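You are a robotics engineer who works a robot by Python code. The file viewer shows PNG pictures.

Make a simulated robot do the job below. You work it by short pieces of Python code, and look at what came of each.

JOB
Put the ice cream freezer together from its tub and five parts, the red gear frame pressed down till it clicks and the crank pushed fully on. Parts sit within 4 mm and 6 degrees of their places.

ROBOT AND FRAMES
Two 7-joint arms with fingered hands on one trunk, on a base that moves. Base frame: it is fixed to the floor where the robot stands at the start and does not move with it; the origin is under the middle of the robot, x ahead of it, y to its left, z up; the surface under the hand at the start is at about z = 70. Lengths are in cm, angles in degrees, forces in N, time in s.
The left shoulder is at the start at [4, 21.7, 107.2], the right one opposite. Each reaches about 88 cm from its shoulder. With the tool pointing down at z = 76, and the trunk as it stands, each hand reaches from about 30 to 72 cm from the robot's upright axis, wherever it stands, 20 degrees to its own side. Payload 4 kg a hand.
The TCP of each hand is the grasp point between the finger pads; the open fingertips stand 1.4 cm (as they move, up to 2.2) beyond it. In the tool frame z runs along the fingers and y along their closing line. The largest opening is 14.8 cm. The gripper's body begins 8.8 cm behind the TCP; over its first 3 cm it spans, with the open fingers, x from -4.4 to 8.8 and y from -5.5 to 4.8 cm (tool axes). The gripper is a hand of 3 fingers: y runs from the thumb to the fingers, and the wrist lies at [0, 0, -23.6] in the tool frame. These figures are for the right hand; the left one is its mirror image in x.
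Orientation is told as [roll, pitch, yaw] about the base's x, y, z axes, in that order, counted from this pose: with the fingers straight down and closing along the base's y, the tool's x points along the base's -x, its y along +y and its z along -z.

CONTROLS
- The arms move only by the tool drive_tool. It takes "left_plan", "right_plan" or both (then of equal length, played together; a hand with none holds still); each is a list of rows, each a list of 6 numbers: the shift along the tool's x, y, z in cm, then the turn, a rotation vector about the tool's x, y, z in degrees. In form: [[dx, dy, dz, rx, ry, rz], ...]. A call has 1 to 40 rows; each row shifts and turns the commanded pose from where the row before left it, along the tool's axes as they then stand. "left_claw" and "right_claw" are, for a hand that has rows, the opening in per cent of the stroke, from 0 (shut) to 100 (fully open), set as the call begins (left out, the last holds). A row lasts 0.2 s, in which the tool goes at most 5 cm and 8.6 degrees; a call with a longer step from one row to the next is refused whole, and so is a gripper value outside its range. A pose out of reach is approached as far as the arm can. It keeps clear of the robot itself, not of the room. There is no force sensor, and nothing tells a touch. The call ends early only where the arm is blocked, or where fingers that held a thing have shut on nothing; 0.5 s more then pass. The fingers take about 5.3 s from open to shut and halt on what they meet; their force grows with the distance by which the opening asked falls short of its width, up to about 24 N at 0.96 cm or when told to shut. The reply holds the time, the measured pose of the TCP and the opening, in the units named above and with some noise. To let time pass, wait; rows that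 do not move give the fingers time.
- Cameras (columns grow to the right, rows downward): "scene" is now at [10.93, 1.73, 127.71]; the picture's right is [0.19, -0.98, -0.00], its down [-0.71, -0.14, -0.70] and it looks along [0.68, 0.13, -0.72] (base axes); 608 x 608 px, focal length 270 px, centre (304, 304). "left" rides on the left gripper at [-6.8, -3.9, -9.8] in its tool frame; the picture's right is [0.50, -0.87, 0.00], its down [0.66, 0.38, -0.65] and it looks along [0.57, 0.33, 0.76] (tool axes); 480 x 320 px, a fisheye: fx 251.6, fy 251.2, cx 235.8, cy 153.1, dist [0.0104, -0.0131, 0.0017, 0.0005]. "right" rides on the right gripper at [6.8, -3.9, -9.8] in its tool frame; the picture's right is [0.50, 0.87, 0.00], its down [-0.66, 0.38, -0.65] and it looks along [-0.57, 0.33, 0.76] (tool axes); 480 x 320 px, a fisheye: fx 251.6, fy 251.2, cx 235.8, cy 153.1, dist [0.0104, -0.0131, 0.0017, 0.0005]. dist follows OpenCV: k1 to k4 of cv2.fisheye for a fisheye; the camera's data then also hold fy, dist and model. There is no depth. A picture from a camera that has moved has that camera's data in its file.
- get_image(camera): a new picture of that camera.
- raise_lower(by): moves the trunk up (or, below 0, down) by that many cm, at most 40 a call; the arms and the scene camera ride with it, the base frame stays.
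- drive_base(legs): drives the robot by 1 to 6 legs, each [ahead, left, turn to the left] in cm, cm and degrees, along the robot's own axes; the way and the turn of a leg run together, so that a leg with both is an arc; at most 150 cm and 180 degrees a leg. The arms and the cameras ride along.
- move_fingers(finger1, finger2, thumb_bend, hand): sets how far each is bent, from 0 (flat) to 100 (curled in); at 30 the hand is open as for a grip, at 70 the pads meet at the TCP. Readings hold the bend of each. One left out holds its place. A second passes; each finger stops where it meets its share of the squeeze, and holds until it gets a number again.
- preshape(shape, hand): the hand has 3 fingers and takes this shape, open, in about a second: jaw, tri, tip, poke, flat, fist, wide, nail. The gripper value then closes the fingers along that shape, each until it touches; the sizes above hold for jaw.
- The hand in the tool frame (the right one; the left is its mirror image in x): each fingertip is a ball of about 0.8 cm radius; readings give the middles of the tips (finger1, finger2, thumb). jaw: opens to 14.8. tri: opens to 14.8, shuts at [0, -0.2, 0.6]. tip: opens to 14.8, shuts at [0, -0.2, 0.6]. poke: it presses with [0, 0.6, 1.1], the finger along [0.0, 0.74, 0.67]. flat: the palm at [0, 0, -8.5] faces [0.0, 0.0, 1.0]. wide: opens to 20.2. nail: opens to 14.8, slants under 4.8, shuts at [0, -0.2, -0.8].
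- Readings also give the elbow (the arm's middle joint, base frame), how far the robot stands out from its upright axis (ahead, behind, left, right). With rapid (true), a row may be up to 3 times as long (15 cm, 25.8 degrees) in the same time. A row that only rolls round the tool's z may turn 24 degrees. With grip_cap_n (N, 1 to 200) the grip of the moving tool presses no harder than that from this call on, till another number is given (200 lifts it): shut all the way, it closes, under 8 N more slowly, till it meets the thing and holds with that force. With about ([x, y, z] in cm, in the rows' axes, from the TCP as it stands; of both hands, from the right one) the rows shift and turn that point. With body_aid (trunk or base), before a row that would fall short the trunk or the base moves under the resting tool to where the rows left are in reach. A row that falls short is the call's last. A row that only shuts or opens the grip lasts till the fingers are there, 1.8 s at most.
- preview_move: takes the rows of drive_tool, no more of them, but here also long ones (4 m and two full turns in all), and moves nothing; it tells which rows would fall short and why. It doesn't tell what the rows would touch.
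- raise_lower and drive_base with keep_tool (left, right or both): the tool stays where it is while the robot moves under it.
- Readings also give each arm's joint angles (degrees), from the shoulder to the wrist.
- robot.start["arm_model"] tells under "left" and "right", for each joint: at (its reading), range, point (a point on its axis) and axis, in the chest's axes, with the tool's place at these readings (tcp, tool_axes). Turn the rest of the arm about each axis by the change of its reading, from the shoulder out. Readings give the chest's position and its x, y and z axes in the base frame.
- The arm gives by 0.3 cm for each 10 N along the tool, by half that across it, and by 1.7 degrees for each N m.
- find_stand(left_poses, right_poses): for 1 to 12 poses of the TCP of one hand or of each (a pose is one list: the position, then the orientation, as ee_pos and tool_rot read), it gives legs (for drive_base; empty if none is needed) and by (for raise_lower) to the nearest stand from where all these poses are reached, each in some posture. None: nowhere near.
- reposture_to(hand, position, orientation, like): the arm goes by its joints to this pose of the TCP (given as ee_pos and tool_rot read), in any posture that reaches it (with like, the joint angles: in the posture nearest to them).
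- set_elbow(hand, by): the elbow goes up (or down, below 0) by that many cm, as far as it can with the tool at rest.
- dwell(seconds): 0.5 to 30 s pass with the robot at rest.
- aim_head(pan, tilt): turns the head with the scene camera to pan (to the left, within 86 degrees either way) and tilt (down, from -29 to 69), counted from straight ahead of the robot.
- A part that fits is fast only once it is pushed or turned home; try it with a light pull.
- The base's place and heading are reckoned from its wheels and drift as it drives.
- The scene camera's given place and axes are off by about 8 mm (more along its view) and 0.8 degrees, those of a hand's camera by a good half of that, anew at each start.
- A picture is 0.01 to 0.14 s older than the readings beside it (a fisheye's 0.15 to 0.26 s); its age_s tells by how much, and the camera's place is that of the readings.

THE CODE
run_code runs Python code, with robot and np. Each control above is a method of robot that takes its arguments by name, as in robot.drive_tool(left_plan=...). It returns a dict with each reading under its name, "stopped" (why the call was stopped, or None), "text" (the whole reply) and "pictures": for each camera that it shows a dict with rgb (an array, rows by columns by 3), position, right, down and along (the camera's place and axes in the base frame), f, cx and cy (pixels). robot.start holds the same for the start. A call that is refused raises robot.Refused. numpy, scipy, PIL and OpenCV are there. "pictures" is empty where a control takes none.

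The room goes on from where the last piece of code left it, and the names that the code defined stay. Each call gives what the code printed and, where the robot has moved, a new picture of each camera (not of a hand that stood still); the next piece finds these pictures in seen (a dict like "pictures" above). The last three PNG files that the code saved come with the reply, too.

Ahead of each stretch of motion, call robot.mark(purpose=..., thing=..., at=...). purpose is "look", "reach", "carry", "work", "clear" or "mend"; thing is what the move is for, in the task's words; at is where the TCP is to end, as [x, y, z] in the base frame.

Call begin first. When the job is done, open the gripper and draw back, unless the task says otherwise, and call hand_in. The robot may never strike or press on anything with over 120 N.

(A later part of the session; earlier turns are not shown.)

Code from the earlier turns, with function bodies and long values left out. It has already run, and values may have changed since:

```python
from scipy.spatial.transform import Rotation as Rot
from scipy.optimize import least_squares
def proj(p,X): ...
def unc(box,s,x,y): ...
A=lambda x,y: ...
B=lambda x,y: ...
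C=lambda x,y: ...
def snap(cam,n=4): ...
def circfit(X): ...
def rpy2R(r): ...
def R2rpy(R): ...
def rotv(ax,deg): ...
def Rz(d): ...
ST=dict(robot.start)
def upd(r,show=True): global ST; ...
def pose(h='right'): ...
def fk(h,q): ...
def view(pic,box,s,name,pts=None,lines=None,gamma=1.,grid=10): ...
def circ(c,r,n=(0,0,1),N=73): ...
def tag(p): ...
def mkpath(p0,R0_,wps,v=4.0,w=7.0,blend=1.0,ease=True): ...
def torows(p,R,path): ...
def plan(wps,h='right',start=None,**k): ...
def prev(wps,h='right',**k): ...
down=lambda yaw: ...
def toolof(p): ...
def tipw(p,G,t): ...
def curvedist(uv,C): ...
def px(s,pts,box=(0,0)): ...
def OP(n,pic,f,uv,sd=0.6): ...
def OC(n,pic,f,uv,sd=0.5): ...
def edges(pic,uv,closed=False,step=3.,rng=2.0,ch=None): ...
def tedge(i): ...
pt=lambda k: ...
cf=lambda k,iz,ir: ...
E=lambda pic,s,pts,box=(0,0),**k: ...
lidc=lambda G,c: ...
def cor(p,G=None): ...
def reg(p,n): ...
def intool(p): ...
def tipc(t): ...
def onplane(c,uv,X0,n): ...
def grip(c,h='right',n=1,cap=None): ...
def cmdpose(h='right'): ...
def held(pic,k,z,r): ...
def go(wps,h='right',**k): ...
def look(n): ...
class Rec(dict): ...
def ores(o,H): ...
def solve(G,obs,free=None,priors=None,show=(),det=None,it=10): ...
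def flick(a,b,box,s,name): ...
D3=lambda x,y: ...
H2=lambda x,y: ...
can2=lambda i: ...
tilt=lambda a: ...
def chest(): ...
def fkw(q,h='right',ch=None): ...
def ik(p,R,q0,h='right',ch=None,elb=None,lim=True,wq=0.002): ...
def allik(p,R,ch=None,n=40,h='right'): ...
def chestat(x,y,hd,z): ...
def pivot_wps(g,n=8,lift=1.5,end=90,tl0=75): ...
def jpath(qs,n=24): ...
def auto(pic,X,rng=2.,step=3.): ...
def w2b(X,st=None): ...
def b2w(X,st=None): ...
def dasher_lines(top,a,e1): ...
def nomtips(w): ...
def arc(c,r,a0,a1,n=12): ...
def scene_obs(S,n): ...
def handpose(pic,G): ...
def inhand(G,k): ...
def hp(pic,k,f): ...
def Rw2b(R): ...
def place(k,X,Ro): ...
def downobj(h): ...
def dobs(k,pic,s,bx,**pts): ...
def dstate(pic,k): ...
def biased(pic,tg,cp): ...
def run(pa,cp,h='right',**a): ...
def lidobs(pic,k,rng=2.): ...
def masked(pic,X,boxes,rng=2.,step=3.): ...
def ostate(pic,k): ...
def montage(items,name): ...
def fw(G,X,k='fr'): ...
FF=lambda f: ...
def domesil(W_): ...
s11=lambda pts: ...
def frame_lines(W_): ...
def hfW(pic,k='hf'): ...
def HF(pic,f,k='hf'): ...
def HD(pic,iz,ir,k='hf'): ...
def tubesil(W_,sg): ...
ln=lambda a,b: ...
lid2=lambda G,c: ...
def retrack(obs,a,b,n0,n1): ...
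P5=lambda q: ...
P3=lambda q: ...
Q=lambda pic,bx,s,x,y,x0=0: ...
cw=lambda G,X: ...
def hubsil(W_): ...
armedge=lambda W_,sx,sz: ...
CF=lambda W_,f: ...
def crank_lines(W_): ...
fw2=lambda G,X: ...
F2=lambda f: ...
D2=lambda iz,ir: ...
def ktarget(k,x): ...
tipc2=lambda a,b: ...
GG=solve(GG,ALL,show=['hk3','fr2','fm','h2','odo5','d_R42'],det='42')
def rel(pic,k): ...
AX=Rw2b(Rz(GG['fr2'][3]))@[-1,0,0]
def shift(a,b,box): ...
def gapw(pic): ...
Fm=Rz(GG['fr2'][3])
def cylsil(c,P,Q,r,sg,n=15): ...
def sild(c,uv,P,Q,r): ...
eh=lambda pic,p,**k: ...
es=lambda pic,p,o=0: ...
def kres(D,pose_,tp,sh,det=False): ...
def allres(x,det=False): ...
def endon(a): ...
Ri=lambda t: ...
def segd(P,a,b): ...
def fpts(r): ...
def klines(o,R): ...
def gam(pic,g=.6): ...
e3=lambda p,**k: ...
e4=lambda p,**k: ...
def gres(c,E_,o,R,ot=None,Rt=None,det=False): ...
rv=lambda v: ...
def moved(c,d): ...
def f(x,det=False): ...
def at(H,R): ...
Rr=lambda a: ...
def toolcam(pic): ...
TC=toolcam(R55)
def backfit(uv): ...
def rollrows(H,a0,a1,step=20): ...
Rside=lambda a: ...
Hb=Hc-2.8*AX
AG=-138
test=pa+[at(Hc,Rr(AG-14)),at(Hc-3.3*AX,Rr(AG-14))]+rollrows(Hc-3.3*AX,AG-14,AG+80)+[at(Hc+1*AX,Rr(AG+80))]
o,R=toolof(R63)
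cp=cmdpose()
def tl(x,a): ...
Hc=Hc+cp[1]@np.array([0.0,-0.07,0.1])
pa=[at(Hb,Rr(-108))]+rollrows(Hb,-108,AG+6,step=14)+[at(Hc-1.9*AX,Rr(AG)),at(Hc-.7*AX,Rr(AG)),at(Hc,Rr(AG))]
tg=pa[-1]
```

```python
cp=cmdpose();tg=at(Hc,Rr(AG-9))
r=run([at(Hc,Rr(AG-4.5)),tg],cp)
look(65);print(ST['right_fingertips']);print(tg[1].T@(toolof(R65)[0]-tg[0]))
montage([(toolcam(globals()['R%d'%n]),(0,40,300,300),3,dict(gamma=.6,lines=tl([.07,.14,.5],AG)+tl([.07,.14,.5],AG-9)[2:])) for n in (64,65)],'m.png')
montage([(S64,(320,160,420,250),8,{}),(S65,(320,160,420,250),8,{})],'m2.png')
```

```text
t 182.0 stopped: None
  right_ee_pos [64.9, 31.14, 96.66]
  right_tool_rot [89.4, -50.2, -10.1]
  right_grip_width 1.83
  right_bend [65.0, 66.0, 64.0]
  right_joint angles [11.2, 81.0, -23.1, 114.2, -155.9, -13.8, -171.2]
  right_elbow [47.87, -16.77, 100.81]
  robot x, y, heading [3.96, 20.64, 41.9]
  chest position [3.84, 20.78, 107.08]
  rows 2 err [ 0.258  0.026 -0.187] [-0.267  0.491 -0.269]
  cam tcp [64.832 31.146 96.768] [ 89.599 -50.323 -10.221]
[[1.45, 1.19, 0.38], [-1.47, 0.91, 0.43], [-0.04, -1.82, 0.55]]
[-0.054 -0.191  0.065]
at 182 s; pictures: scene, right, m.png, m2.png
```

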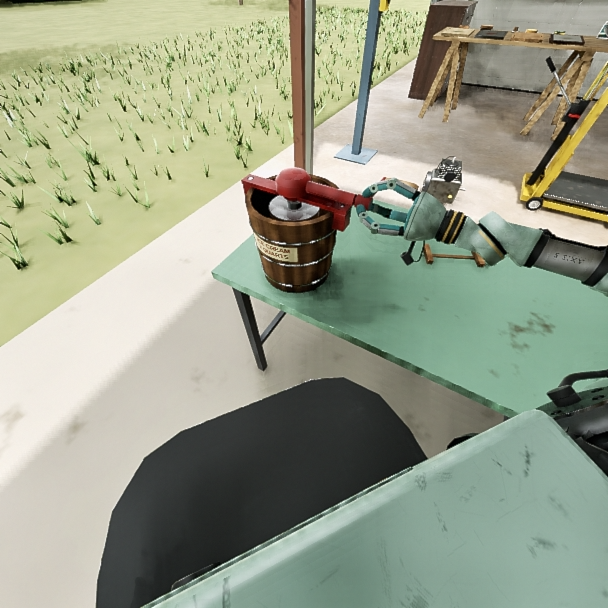

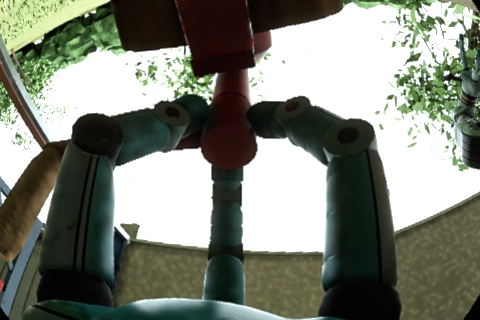

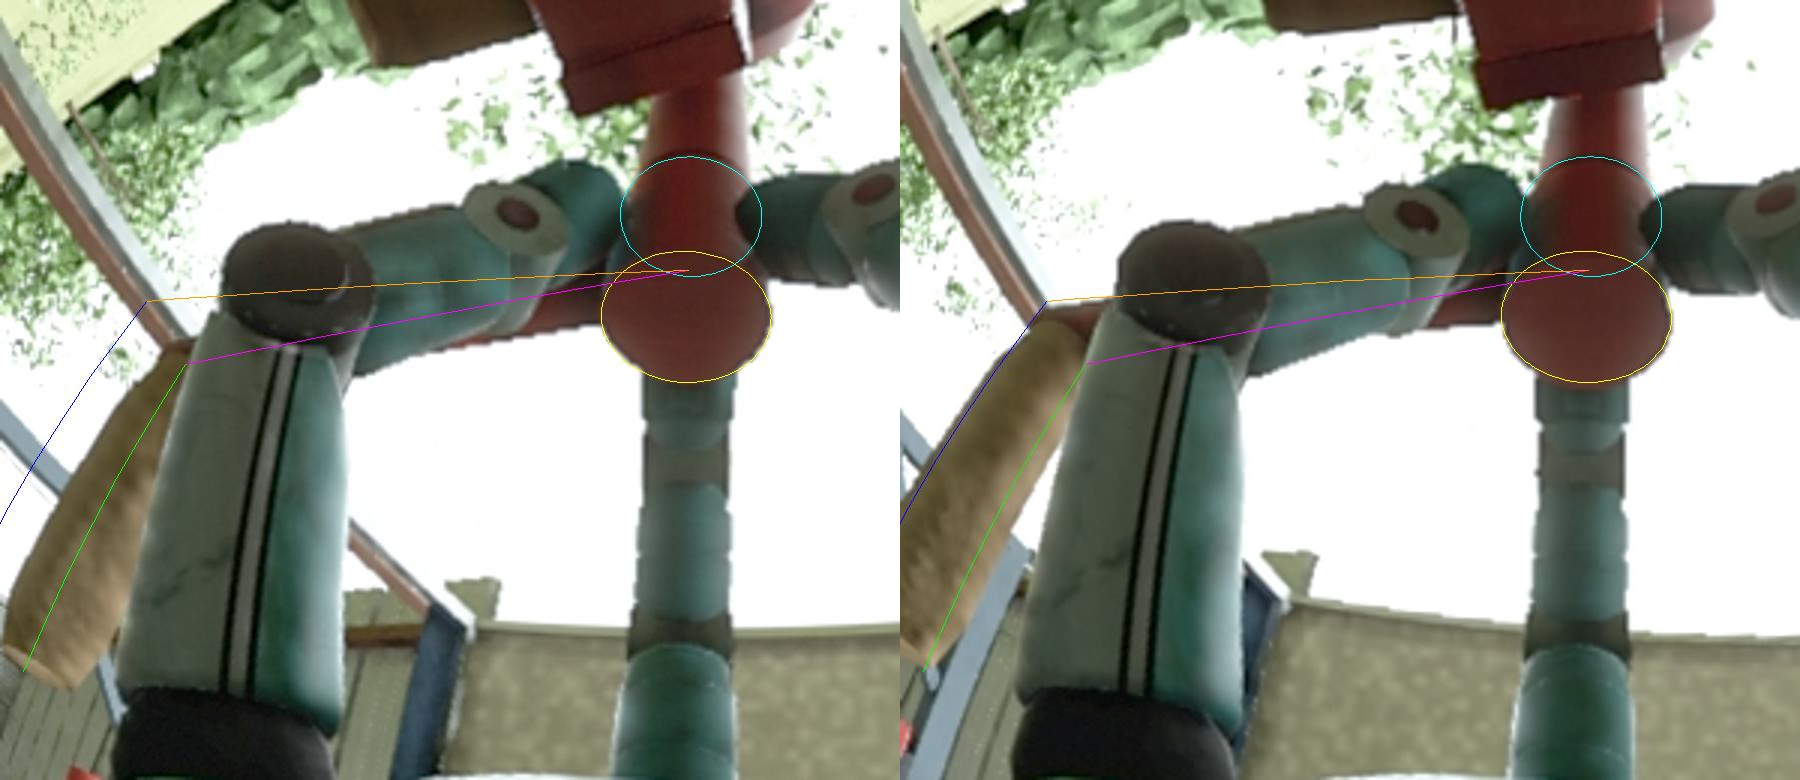

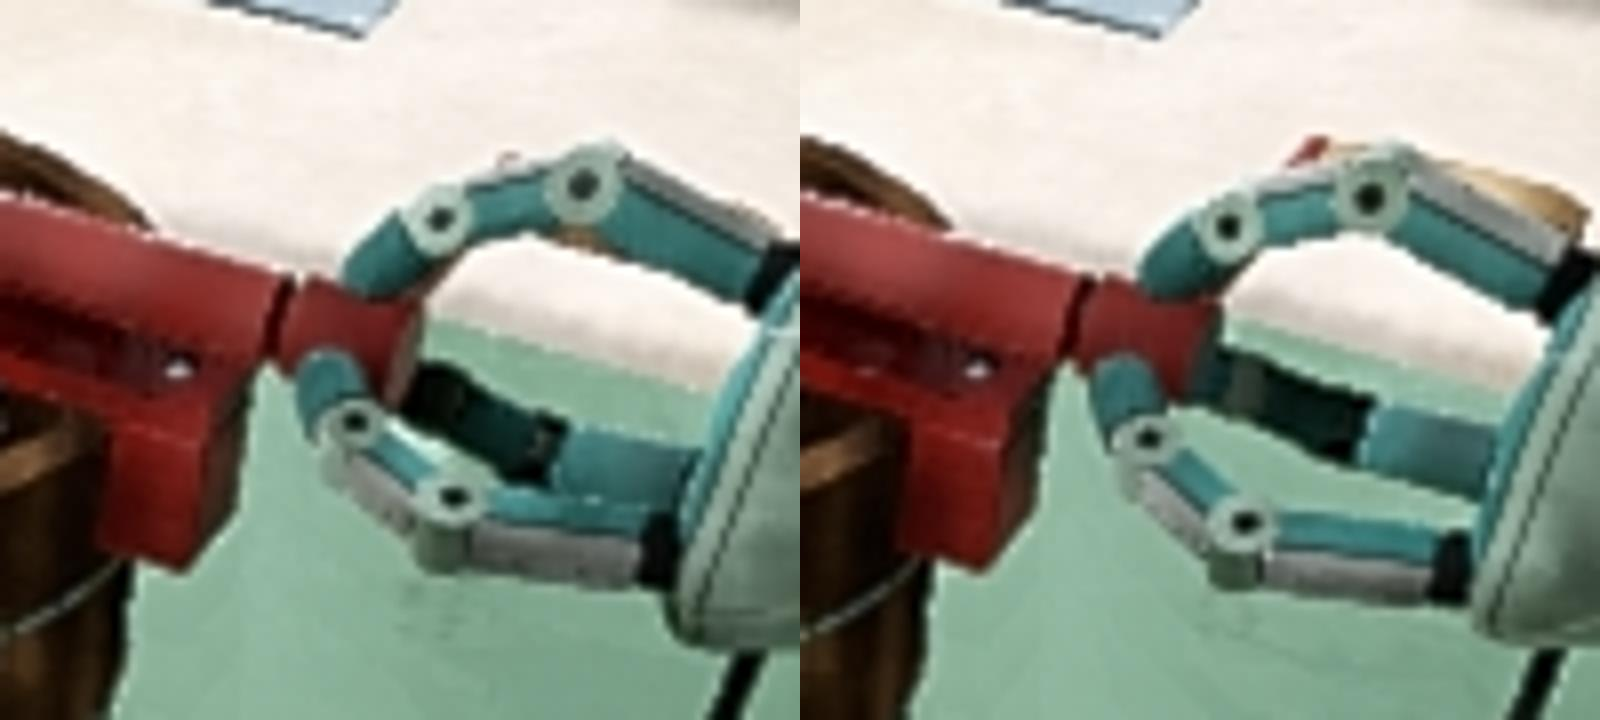

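```python
cp=cmdpose();ht=np.array([-0.05,0.06,0.5]);AU=AG-11.5;tg=at(Hc-1.2*AX,Rr(AU))
r=run([at(Hc,Rr(AU)),at(Hc-.4*AX,Rr(AU)),at(Hc-.8*AX,Rr(AU)),tg],cp)
look(66);print(ST['right_fingertips']);print(tg[1].T@(toolof(R66)[0]-tg[0]))
montage([(toolcam(globals()['R%d'%n]),(0,40,300,300),3,dict(gamma=.6,lines=tl([.05,.15,.5],-143.5))) for n in (65,66)],'m.png')
montage([(S65,(320,160,420,250),8,{}),(S66,(320,160,420,250),8,{})],'m2.png')
```

```text
t 183.2 stopped: None
  right_ee_pos [64.61, 29.96, 96.67]
  right_tool_rot [90.1, -52.8, -10.5]
  right_grip_width 1.83
  right_bend [65.0, 66.0, 64.0]
  right_joint angles [-0.5, 81.5, -11.9, 114.7, -155.1, -15.6, -173.7]
  right_elbow [47.05, -17.76, 100.82]
  robot x, y, heading [3.96, 20.64, 41.9]
  chest position [3.83, 20.8, 107.08]
  rows 4 err [ 0.166  0.029 -0.101] [ 0.152  0.313 -0.126]
  cam tcp [64.586 30.046 96.696] [ 90.124 -52.802 -10.584]
[[1.45, 1.19, 0.38], [-1.47, 0.91, 0.43], [-0.04, -1.82, 0.55]]
[-0.011 -0.141  0.139]
at 183 s; pictures: scene, right, m.png, m2.png
```

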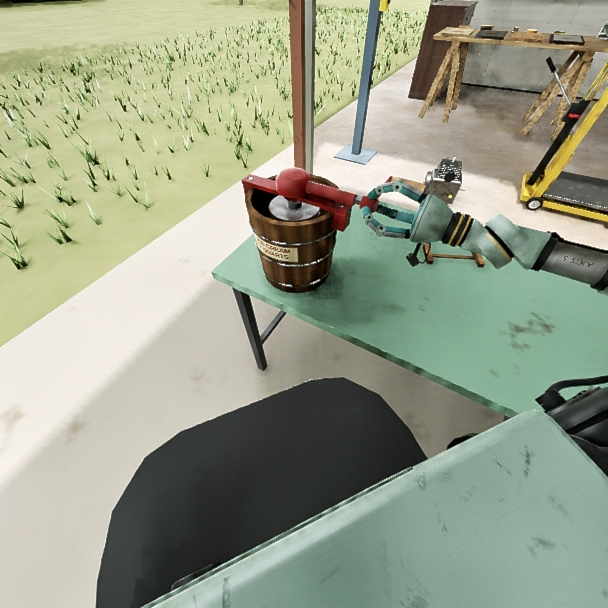

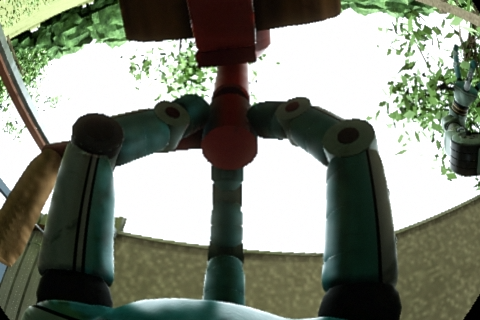

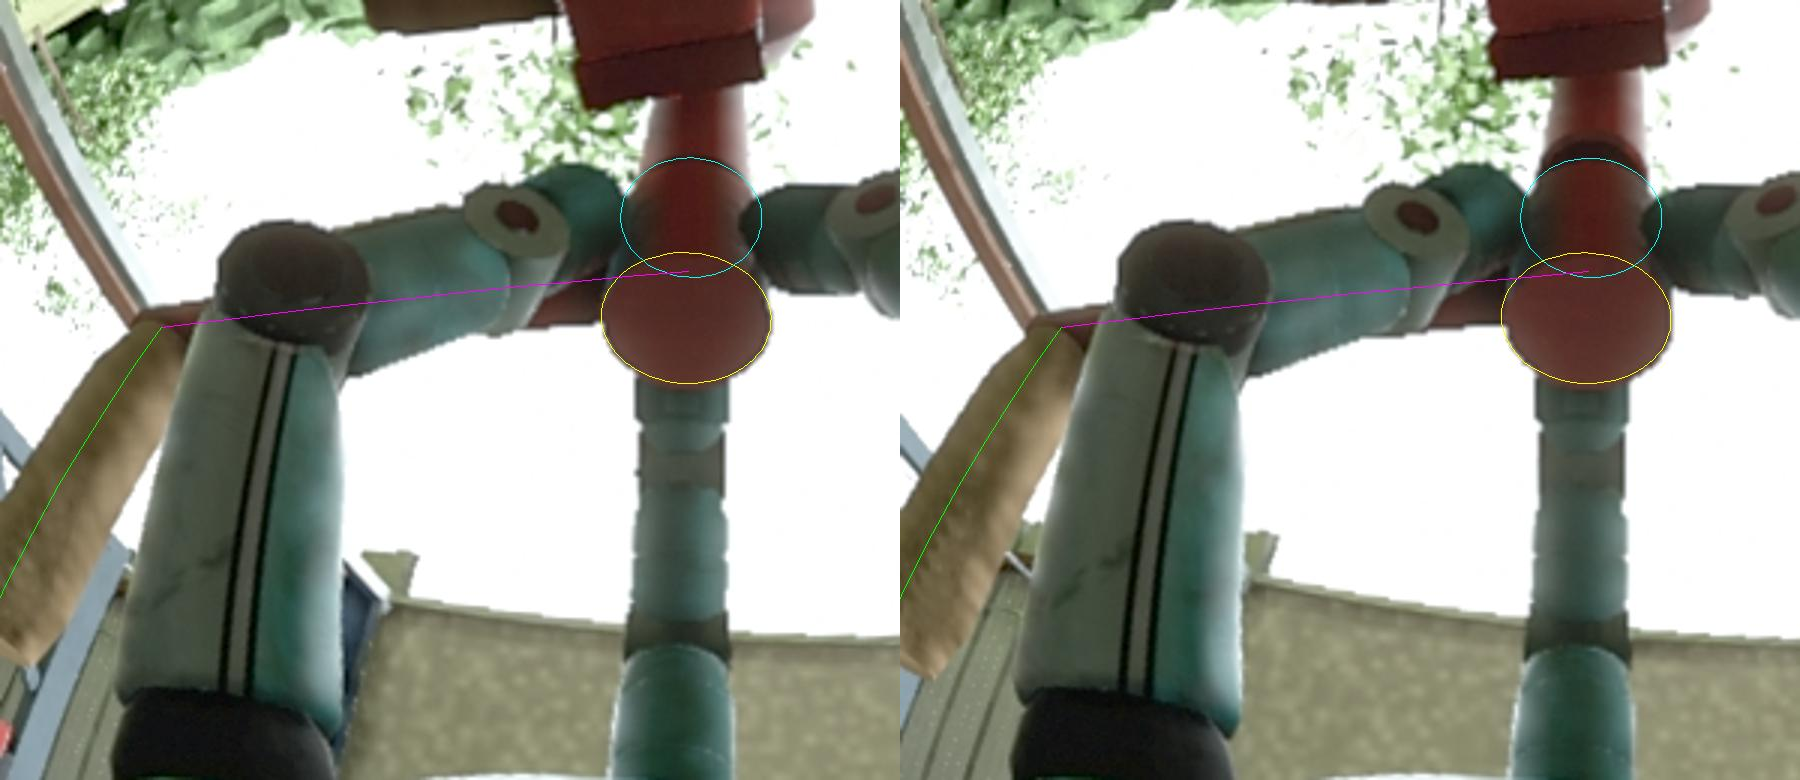

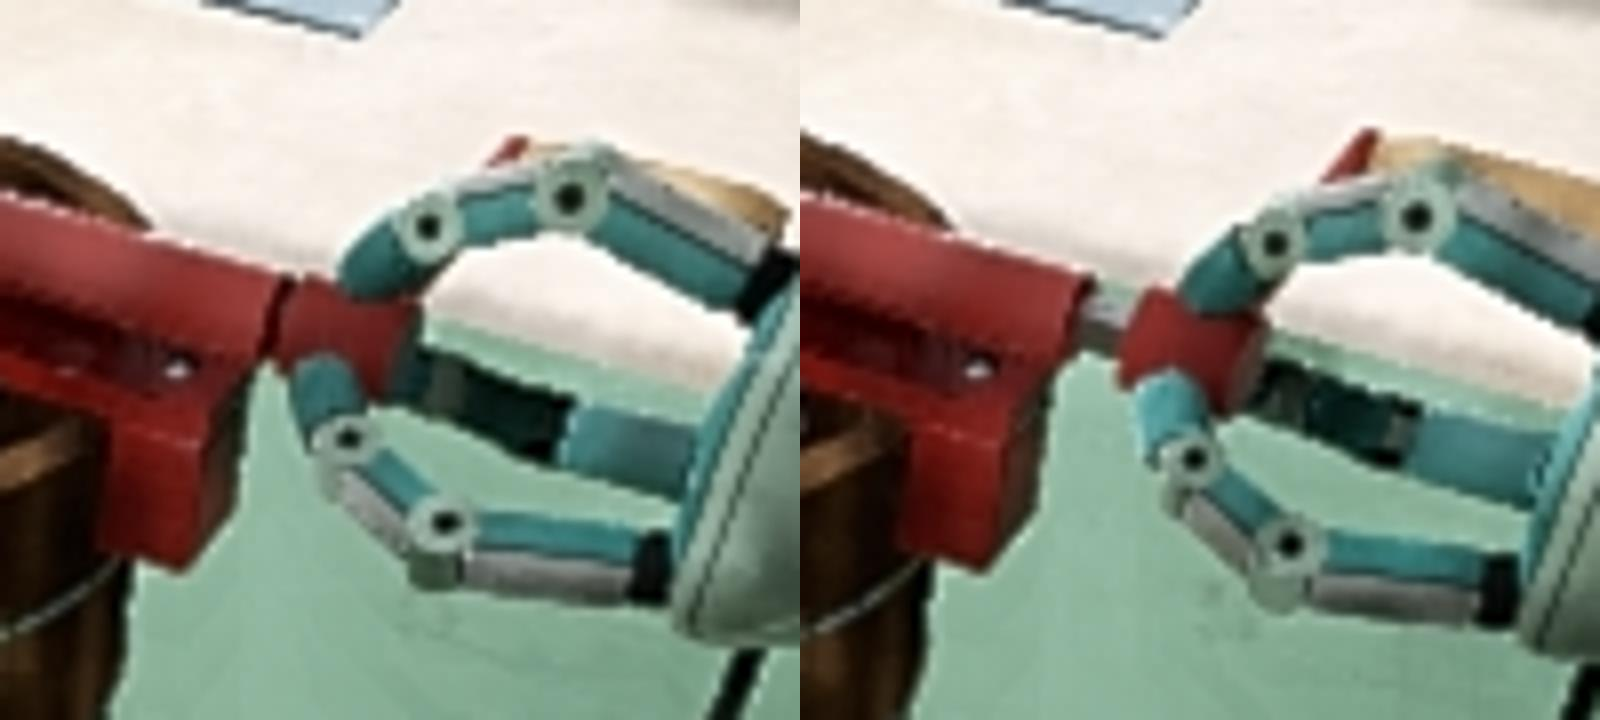

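```python
S66h=snap('scene',12);R66h=snap('right',12)
cp=cmdpose();ht=np.array([0.05,0.15,0.5]);H66=tg[0]+tg[1]@ht
AD=AU+90;Hf=H66-1.6*AX
pa=[at(H66-.5*AX,Rr(AU)),at(H66-1.1*AX,Rr(AU)),at(Hf,Rr(AU))]+[at(Hf,Rr(AU+a)) for a in (4,12,23,35,47,59,71,81,87,90)]
tg=pa[-1];r=run(pa,cp)
look(67);print(ST['right_fingertips']);print(tg[1].T@(toolof(R67)[0]-tg[0]))
montage([(toolcam(globals()['R%d'%n]),(0,0,300,300),3,dict(gamma=.6,lines=tl([.05,.15,.5],-143.5))) for n in (66,67)],'m.png')
montage([(S66,(320,170,420,260),8,{}),(S67,(320,170,420,260),8,{})],'m2.png')
```

```text
t 186.3 stopped: None
  right_ee_pos [63.97, 28.37, 96.58]
  right_tool_rot [90.1, 37.0, -10.2]
  right_grip_width 1.78
  right_bend [65.0, 65.0, 64.0]
  right_joint angles [-24.1, 94.6, -1.5, 115.5, -111.6, -31.0, -115.3]
  right_elbow [48.18, -17.29, 108.46]
  robot x, y, heading [3.96, 20.64, 41.9]
  chest position [3.7, 20.75, 107.3]
  rows 13 err [ 0.011 -0.023 -0.091] [0.135 0.114 0.034]
  cam tcp [64.057 28.459 96.525] [ 90.177  37.039 -10.234]
[[1.43, 1.25, 0.37], [-1.49, 1.05, 0.34], [-0.04, -1.74, 0.48]]
[-0.155 -0.066  0.083]
at 186 s; pictures: scene, right, m.png, m2.png
```

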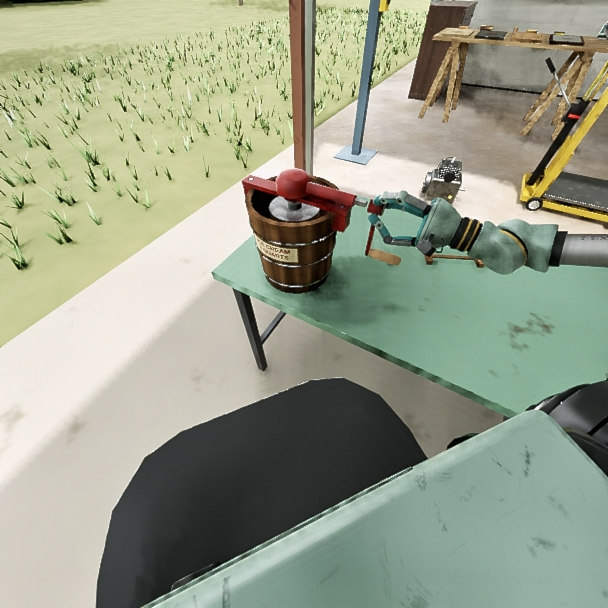

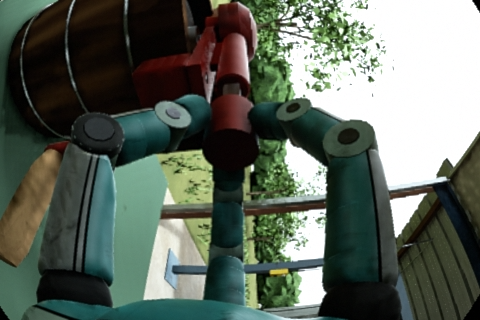

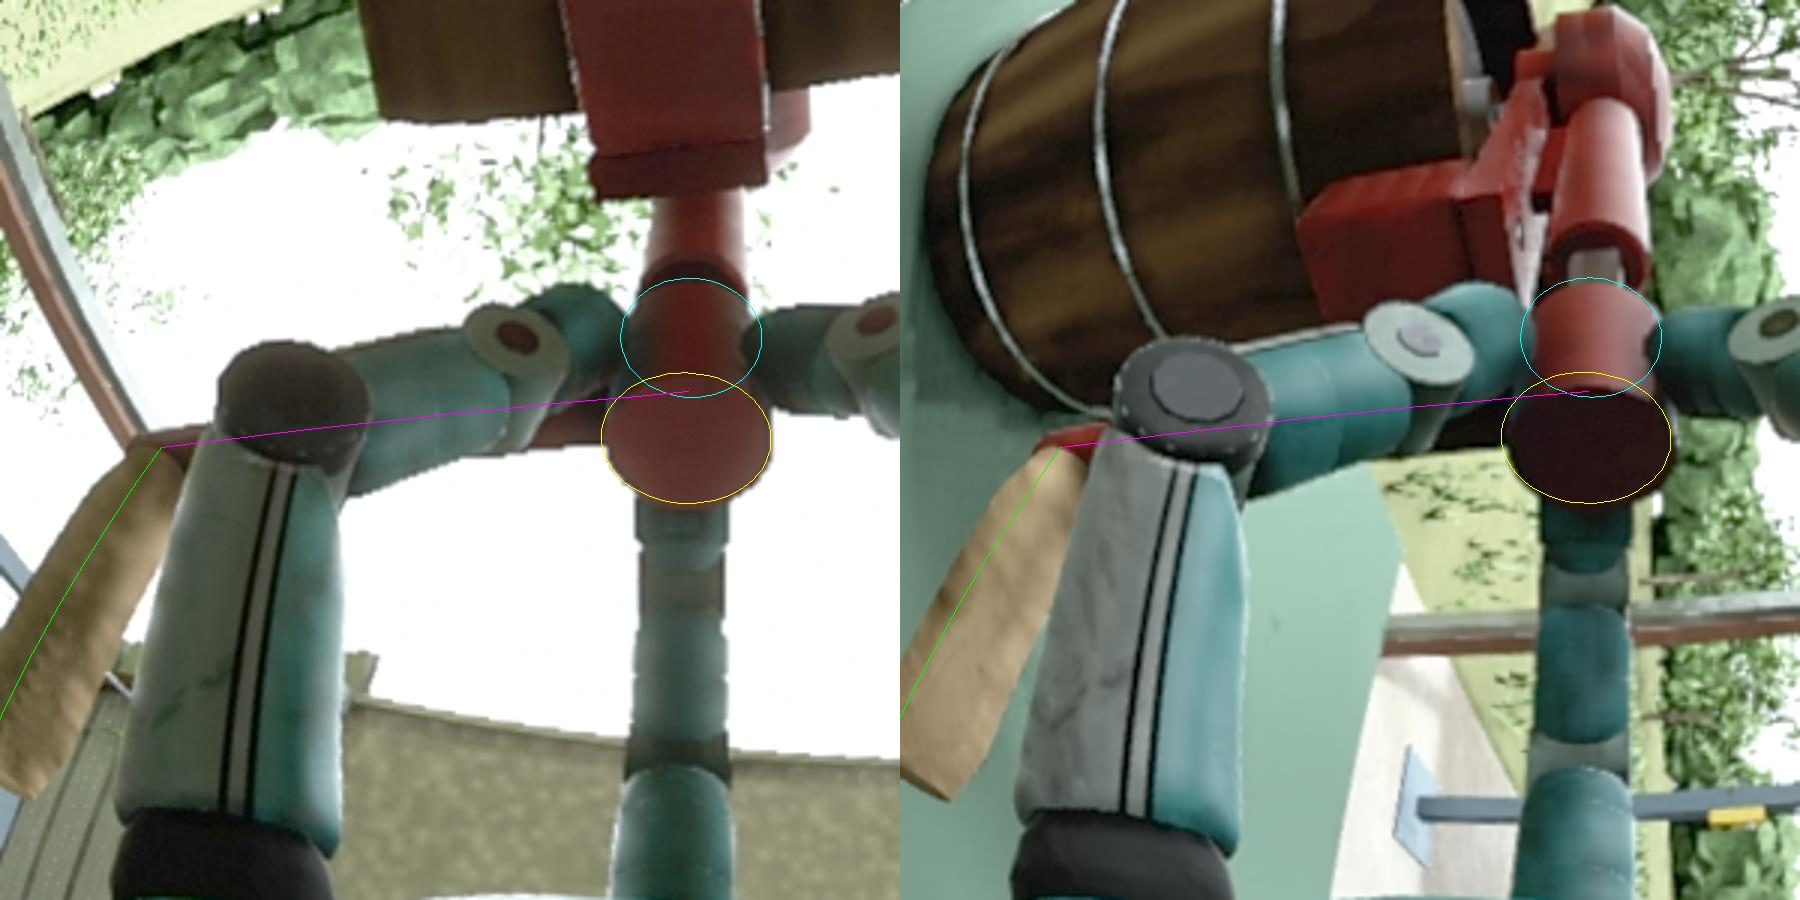

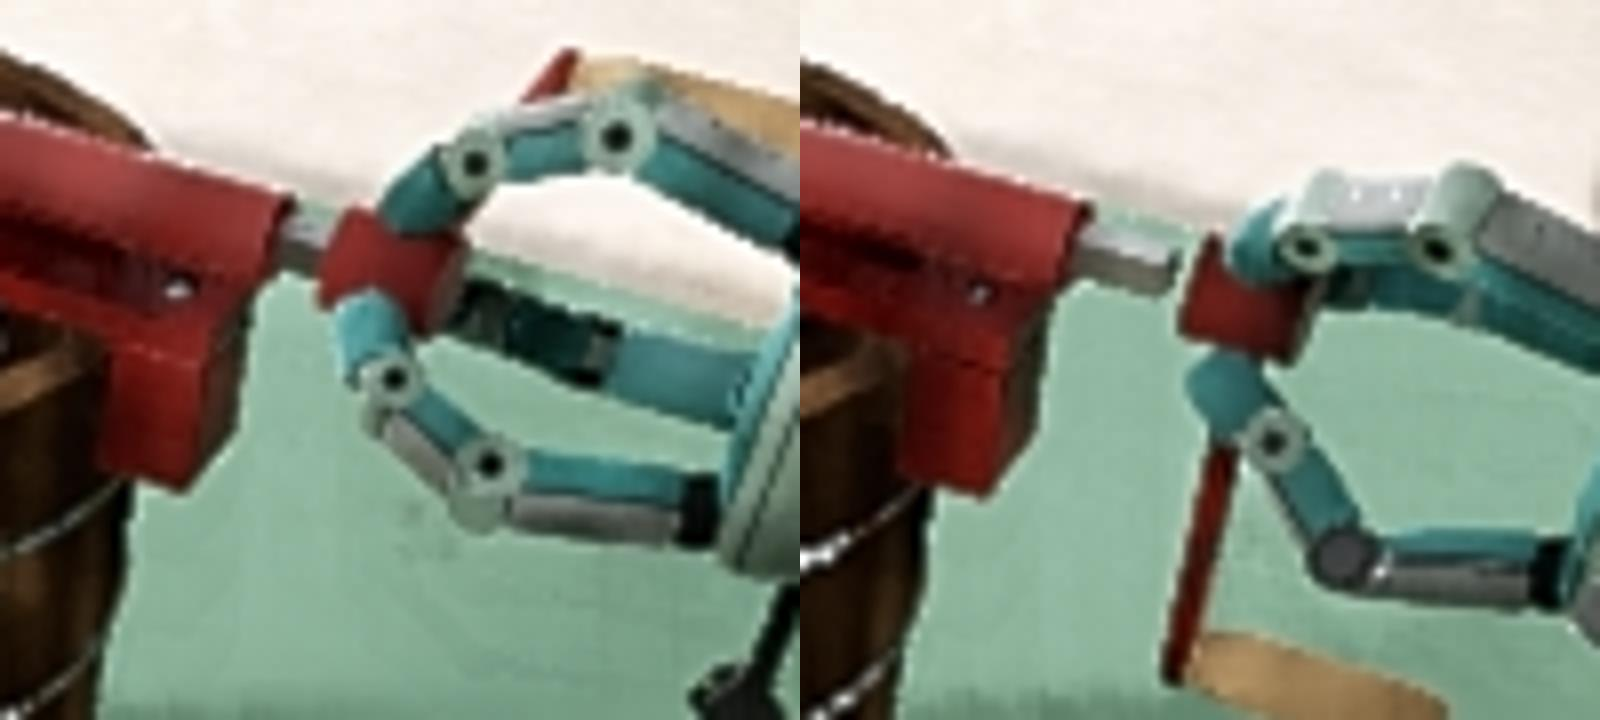

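```python
S67h=snap('scene',12);R67h=snap('right',12)
montage([(R66h,(195,25,275,180),9,dict(gamma=.5)),(R67h,(195,25,275,180),9,dict(gamma=.5))],'m.png')
montage([(S66h,(335,182,390,222),16,dict(gamma=.8)),(S67h,(335,182,390,222),16,dict(gamma=.8))],'m2.png')
montage([(R66h,(0,130,90,280),6,dict(gamma=.7)),(R67h,(0,130,90,280),6,dict(gamma=.7)),(S67h,(355,215,410,275),14,dict(gamma=.8))],'m3.png')
```

```text
at 186 s; pictures: m.png, m2.png, m3.png
```

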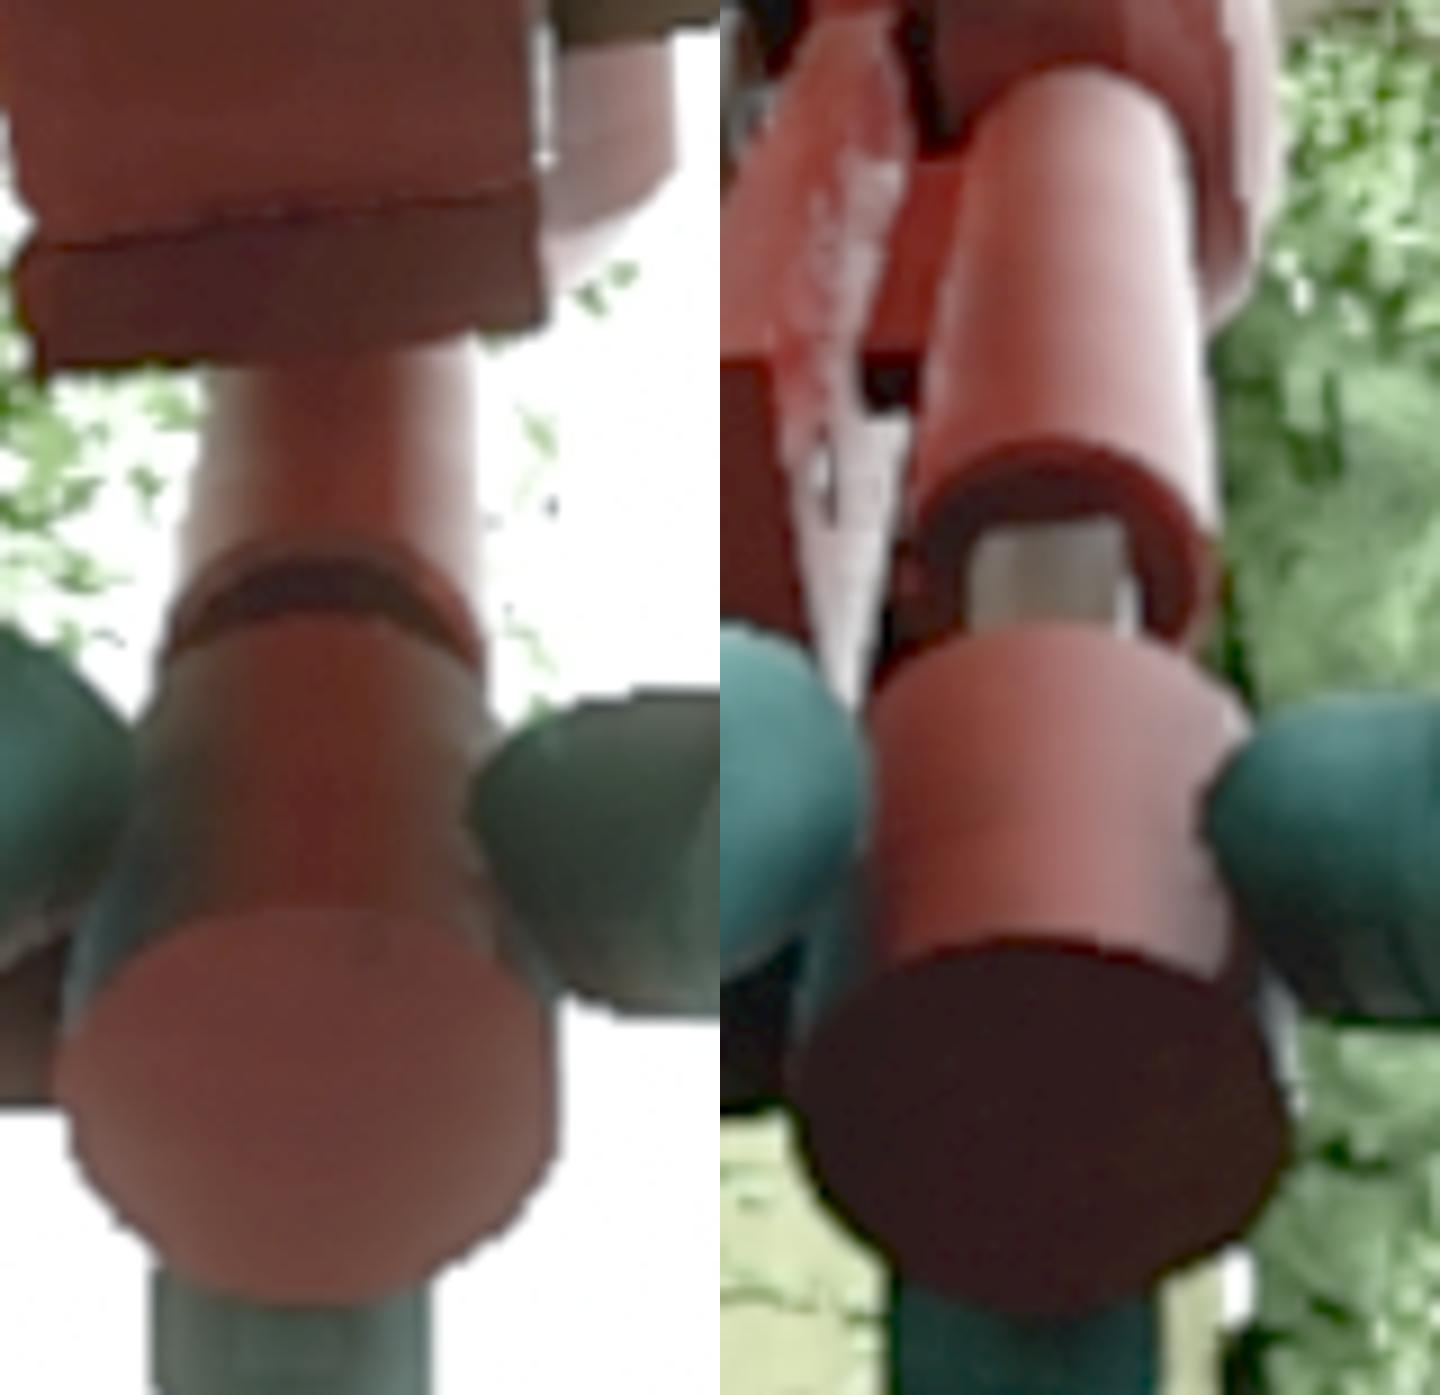

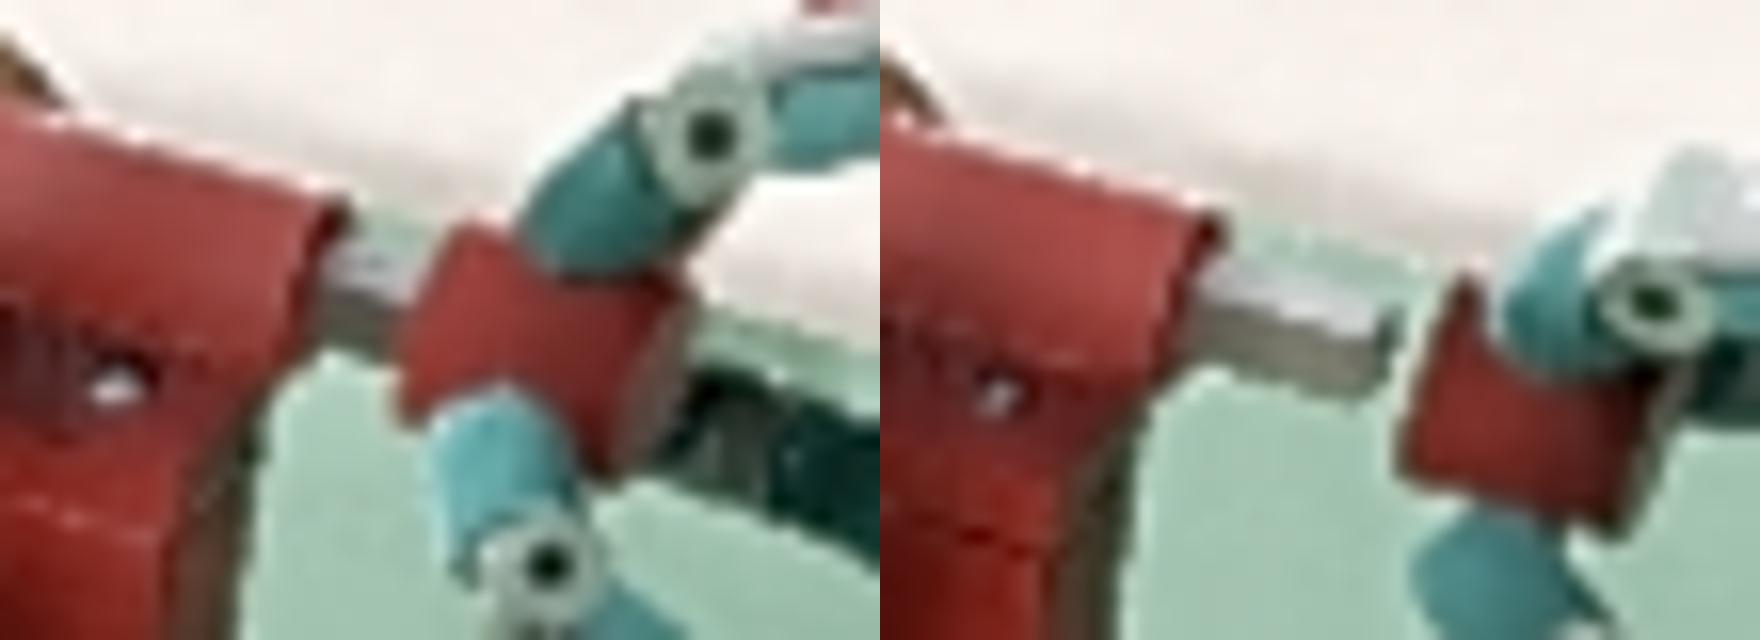

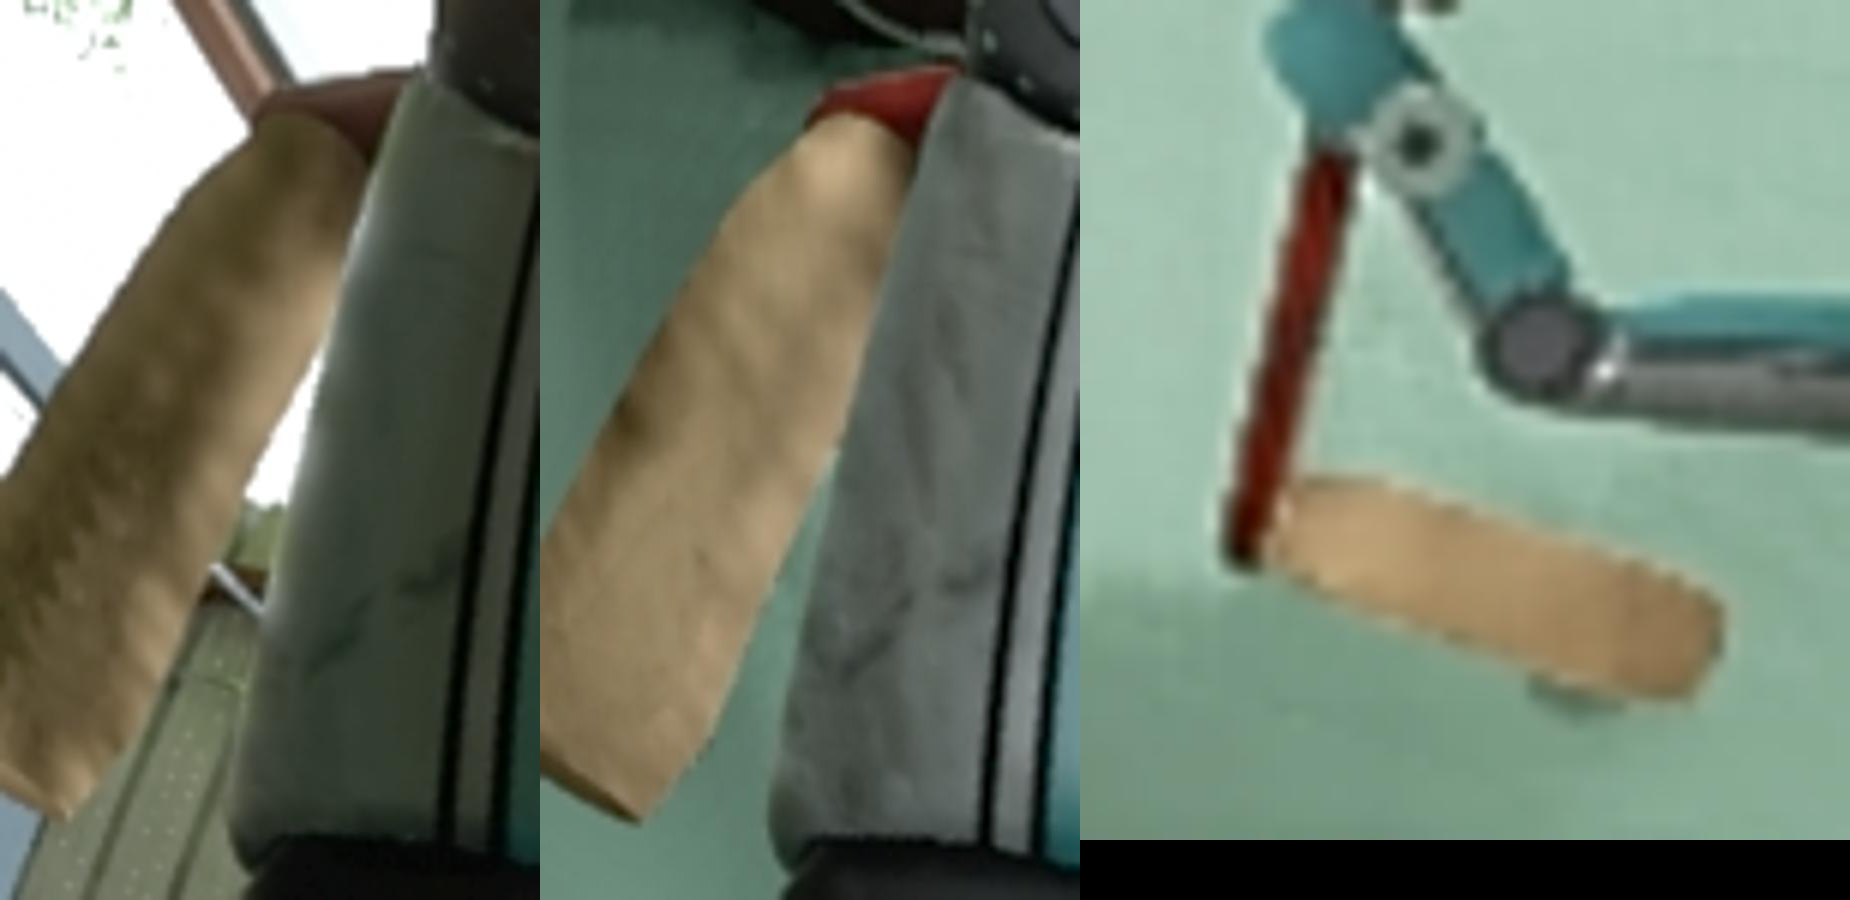

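```python
def eA(pic,p,o=0,g=.6,**k):return edges(gam(pic,g),px(9,[(x-o,y) for x,y in p],(195,25)),**{'rng':1.5,**k})
def pA(p,o=0):return px(9,[(x-o,y) for x,y in p],(195,25))
def eH(pic,p,o=0):return edges(pic,px(6,[(x-o,y) for x,y in p],(0,130)))
def eS(pic,p,o=0):return edges(pic,px(16,[(x-o,y) for x,y in p],(335,182)),step=1.2,rng=1.2)
K66=dict(back=[eA(R66h,[(150,945),(240,912),(330,906),(410,922)]),eA(R66h,[(72,1135),(100,1200),(140,1243)]),eA(R66h,[(185,1275),(300,1305),(410,1288)]),eA(R66h,[(460,1268),(520,1218),(556,1150)])],
 front=[eA(R66h,[(225,632),(320,610),(420,632)])],tubeend=[pA([(215,570),(270,538),(330,530),(400,546),(455,595)])],collar=[eA(R66h,[(225,590),(275,563),(330,556),(385,568),(430,600)],rng=1.2)],
 handle=[eH(R66h,[(165,225),(75,355),(8,470)]),eH(R66h,[(310,370),(250,480)])],hp=px(6,[(68,820),(290,112)],(0,130)))
K67=dict(back=[eA(R67h,[(900,962),(980,938),(1060,934),(1140,947),(1205,975)],720),eA(R67h,[(795,1140),(825,1205),(880,1265)],720),pA([(950,1302),(1030,1320),(1110,1305)],720),eA(R67h,[(1175,1280),(1240,1235),(1283,1170)],720)],
 front=[eA(R67h,[(890,685),(940,645),(1000,626),(1060,622),(1110,630),(1160,645),(1200,672)],720)],tubeend=[eA(R67h,[(935,500),(985,455),(1060,437),(1130,452),(1190,510)],720)],collar=[pA([(965,495),(1010,468),(1060,462),(1115,475),(1165,525)],720)],
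 tube=[eA(R67h,[(962,170),(925,390)],720),eA(R67h,[(1188,180),(1222,520)],720)],
 handle=[eH(R67h,[(715,240),(625,385),(552,520)],540),eH(R67h,[(830,470),(720,705)],540)],hp=px(6,[(637-540,826),(848-540,113)],(0,130)))
SK66=dict(front=[eS(S66h,[(448,240),(420,295),(398,350),(396,400)])],tube=[eS(S66h,[(20,110),(170,157),(320,205)])],tubeend=[eS(S66h,[(322,220),(296,285),(278,350)])],back=[eS(S66h,[(665,295),(628,380),(608,460)])],hub=[px(16,[(475,222),(500,230),(590,478),(412,420)],(335,182))])
SK67=dict(front=[eS(S67h,[(1450,290),(1423,345),(1403,400),(1397,455)],880)],tube=[eS(S67h,[(900,128),(1050,170),(1195,213)],880)],tubeend=[eS(S67h,[(1198,232),(1172,295),(1152,360)],880)],back=[eS(S67h,[(1645,400),(1612,510)],880)],hub=[eS(S67h,[(1415,477),(1460,492)],880),eS(S67h,[(1560,522),(1600,534)],880),px(16,[(1470-880,272)],(335,182))],
 handle=[edges(S67h,px(14,[(1370-1080,480),(1650-1080,556)],(355,215)),rng=1.2,step=1.5),edges(S67h,px(14,[(1330-1080,593),(1520-1080,665)],(355,215)),rng=1.2,step=1.5)],
 arm=[edges(S67h,px(14,[(1302-1080,180),(1228-1080,500)],(355,215)),rng=1.2,step=1.5),edges(S67h,px(14,[(1352-1080,190),(1292-1080,460)],(355,215)),rng=1.2,step=1.5)])
def campose(o,R):
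    q=dict(TC);q.update(position=o+R@TC['position'],right=R@TC['right'],down=R@TC['down'],along=R@TC['along']);return q
def kin(v):
    a=np.radians(-143.5);y=np.array([np.sin(a),np.cos(a),0]);x=np.array([0,0,-1.]);return v[:3],rv(v[3:])@np.array([x,y,np.cross(x,y)]).T
def g2(c,E_,o,R,ot,Rt,sh,off=0,sd=.5,det=False):
    W=lambda X:o+np.array(X,float)@R.T;T=lambda X:ot+np.array(X,float)@Rt.T
    F=dict(arm=lambda u:sild(c,u,W([0,0,0]),W([0,12,0]),.5),hub=lambda u:np.min(np.abs([curvedist(u,proj(c,cylsil(c,W([-3,0,0]),W([3,0,0]),sh[0],sg))) for sg in (1,-1)]),0),
      back=lambda u:curvedist(u,proj(c,W(circ([1.35,0,0],sh[0],[1,0,0])))),front=lambda u:curvedist(u,proj(c,W(circ([-sh[1],0,0],sh[0],[1,0,0])))),
      tubeend=lambda u:curvedist(u,proj(c,T(circ([0,0,0],sh[2],[1,0,0])))),collar=lambda u:curvedist(u,proj(c,T(circ([0,0,0],sh[3],[1,0,0])))),tube=lambda u:sild(c,u,T([-13,0,0]),T([1,0,0]),sh[2]),
      handle=lambda u:sild(c,u,W([0,sh[4],0]),W([9,sh[4],0]),sh[5]))
    out={k:[F[k](u+off) for u in v if len(u)] for k,v in E_.items() if k!='hp'}
    if 'hp' in E_:out['hp']=[(proj(c,W([sh[6:9],sh[9:12]]))-E_['hp']).ravel()*.6]
    if det:print({k:[round(float(np.sqrt((d**2).mean())),2) for d in v] for k,v in out.items()})
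    return np.concatenate([d*min(1,np.sqrt(6/len(d)))/sd for v in out.values() for d in v])
o66,Rh66=handpose(R66,GG);o67,Rh67=handpose(R67,GG)
o66=b2w((toolof(R66)[0]+3*toolof(R66h)[0])/4);o67=b2w((toolof(R67)[0]+3*toolof(R67h)[0])/4)
T0=o66+Rh66@[.05,.15,.5+1.62+1.55]
sh0=np.array([1.31,1.62,1.19,1.0,11.7,1.1,7.9,11.3,.6,.5,11.9,-.6]);shs=np.array([.02,.05,.02,.2,.15,.1,.3,.6,.6,.3,.6,.6])
c66,c67=cor(S66),cor(S67)
def f(x,det=False):
    ot=T0+Fm@x[:3];Rt=Fm@rv([0,x[3],x[4]]);sh=x[33:45];res=[];st=[]
    for (oh,Rh,dh,ki,K,SK,c,off) in ((o66,Rh66,x[5:11],x[17:23],K66,SK66,c66,x[29:31]),(o67,Rh67,x[11:17],x[23:29],K67,SK67,c67,x[31:33])):
        oh=oh+dh[:3];Rh=rv(dh[3:])@Rh;t,M=kin(ki);o=oh+Rh@t;R=Rh@M
        res+=[g2(campose(oh,Rh),K,o,R,ot,Rt,sh,det=det),g2(c,SK,o,R,ot,Rt,sh,off,.3,det),dh[:3]/.06,dh[3:]/.15]
        st.append((Rt.T@(o-R[:,0]*sh[1]-ot),Rt.T@R))
    m66=st[0][0];a66=np.degrees(Rot.from_matrix(st[0][1]).as_rotvec())
    if det:print('66',m66,a66,'\n67',st[1][0],np.degrees(Rot.from_matrix(st[1][1]@rv([90,0,0])).as_rotvec()))
    f.st=st
    return np.r_[np.concatenate(res),m66[1:]/.035,a66[1:]/1.5,x[3:5]/.3,(sh-sh0)/shs,x[29:31]/2,(x[29:31]-x[31:33])/.4,(x[25]-x[19]+.05)/.05]
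x0=np.r_[np.zeros(17),.05,.15,.5,0,0,0,0,.25,.45,0,0,0,np.zeros(4),sh0]
s3=least_squares(f,x0,loss='soft_l1',max_nfev=30);f(s3.x,True);print(s3.x)
Cv=np.linalg.inv(s3.jac.T@s3.jac)
def mo(x):f(x);return f.st[1][0].copy()
J=np.array([(mo(s3.x+1e-4*e)-mo(s3.x))/1e-4 for e in np.eye(45)]).T;print('sd mouth',np.sqrt(np.diag(J@Cv@J.T)))
```

```text
{'back': [0.19, 0.74, 0.46, 0.19], 'front': [0.4], 'tubeend': [0.77], 'collar': [0.23], 'handle': [0.21, 0.82], 'hp': [0.19]}
{'front': [0.2], 'tube': [0.34], 'tubeend': [0.25], 'back': [0.26], 'hub': [0.63]}
{'back': [0.15, 0.23, 0.68, 0.43], 'front': [0.32], 'tubeend': [0.25], 'collar': [0.32], 'tube': [0.46, 0.76], 'handle': [0.43, 0.93], 'hp': [0.19]}
{'front': [0.2], 'tube': [0.28], 'tubeend': [0.4], 'back': [0.2], 'hub': [0.18, 0.2, 0.02], 'handle': [0.28, 0.44], 'arm': [0.25, 0.27]}
66 [ 1.582 -0.016 -0.034] [ 1.03   0.113 -1.434] 
67 [ 3.349 -0.168  0.077] [1.725 0.34  1.459]
[ 0.086  0.014 -0.021 -0.012  0.623  0.026  0.018 -0.018 -0.053  0.008  0.053 -0.017 -0.018  0.023 -0.11   0.045 -0.017  0.092  0.147  0.35   0.548
 -0.518 -1.726  0.113  0.229  0.282  0.99   1.845 -2.286  0.087  0.119  0.214 -0.002  1.303  1.629  1.18   0.969 11.679  1.097  7.746 11.208  0.653
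  0.273 11.431 -0.835]
sd mouth [0.06  0.055 0.03 ]
at 186 s; pictures: none, as the robot has not moved
```

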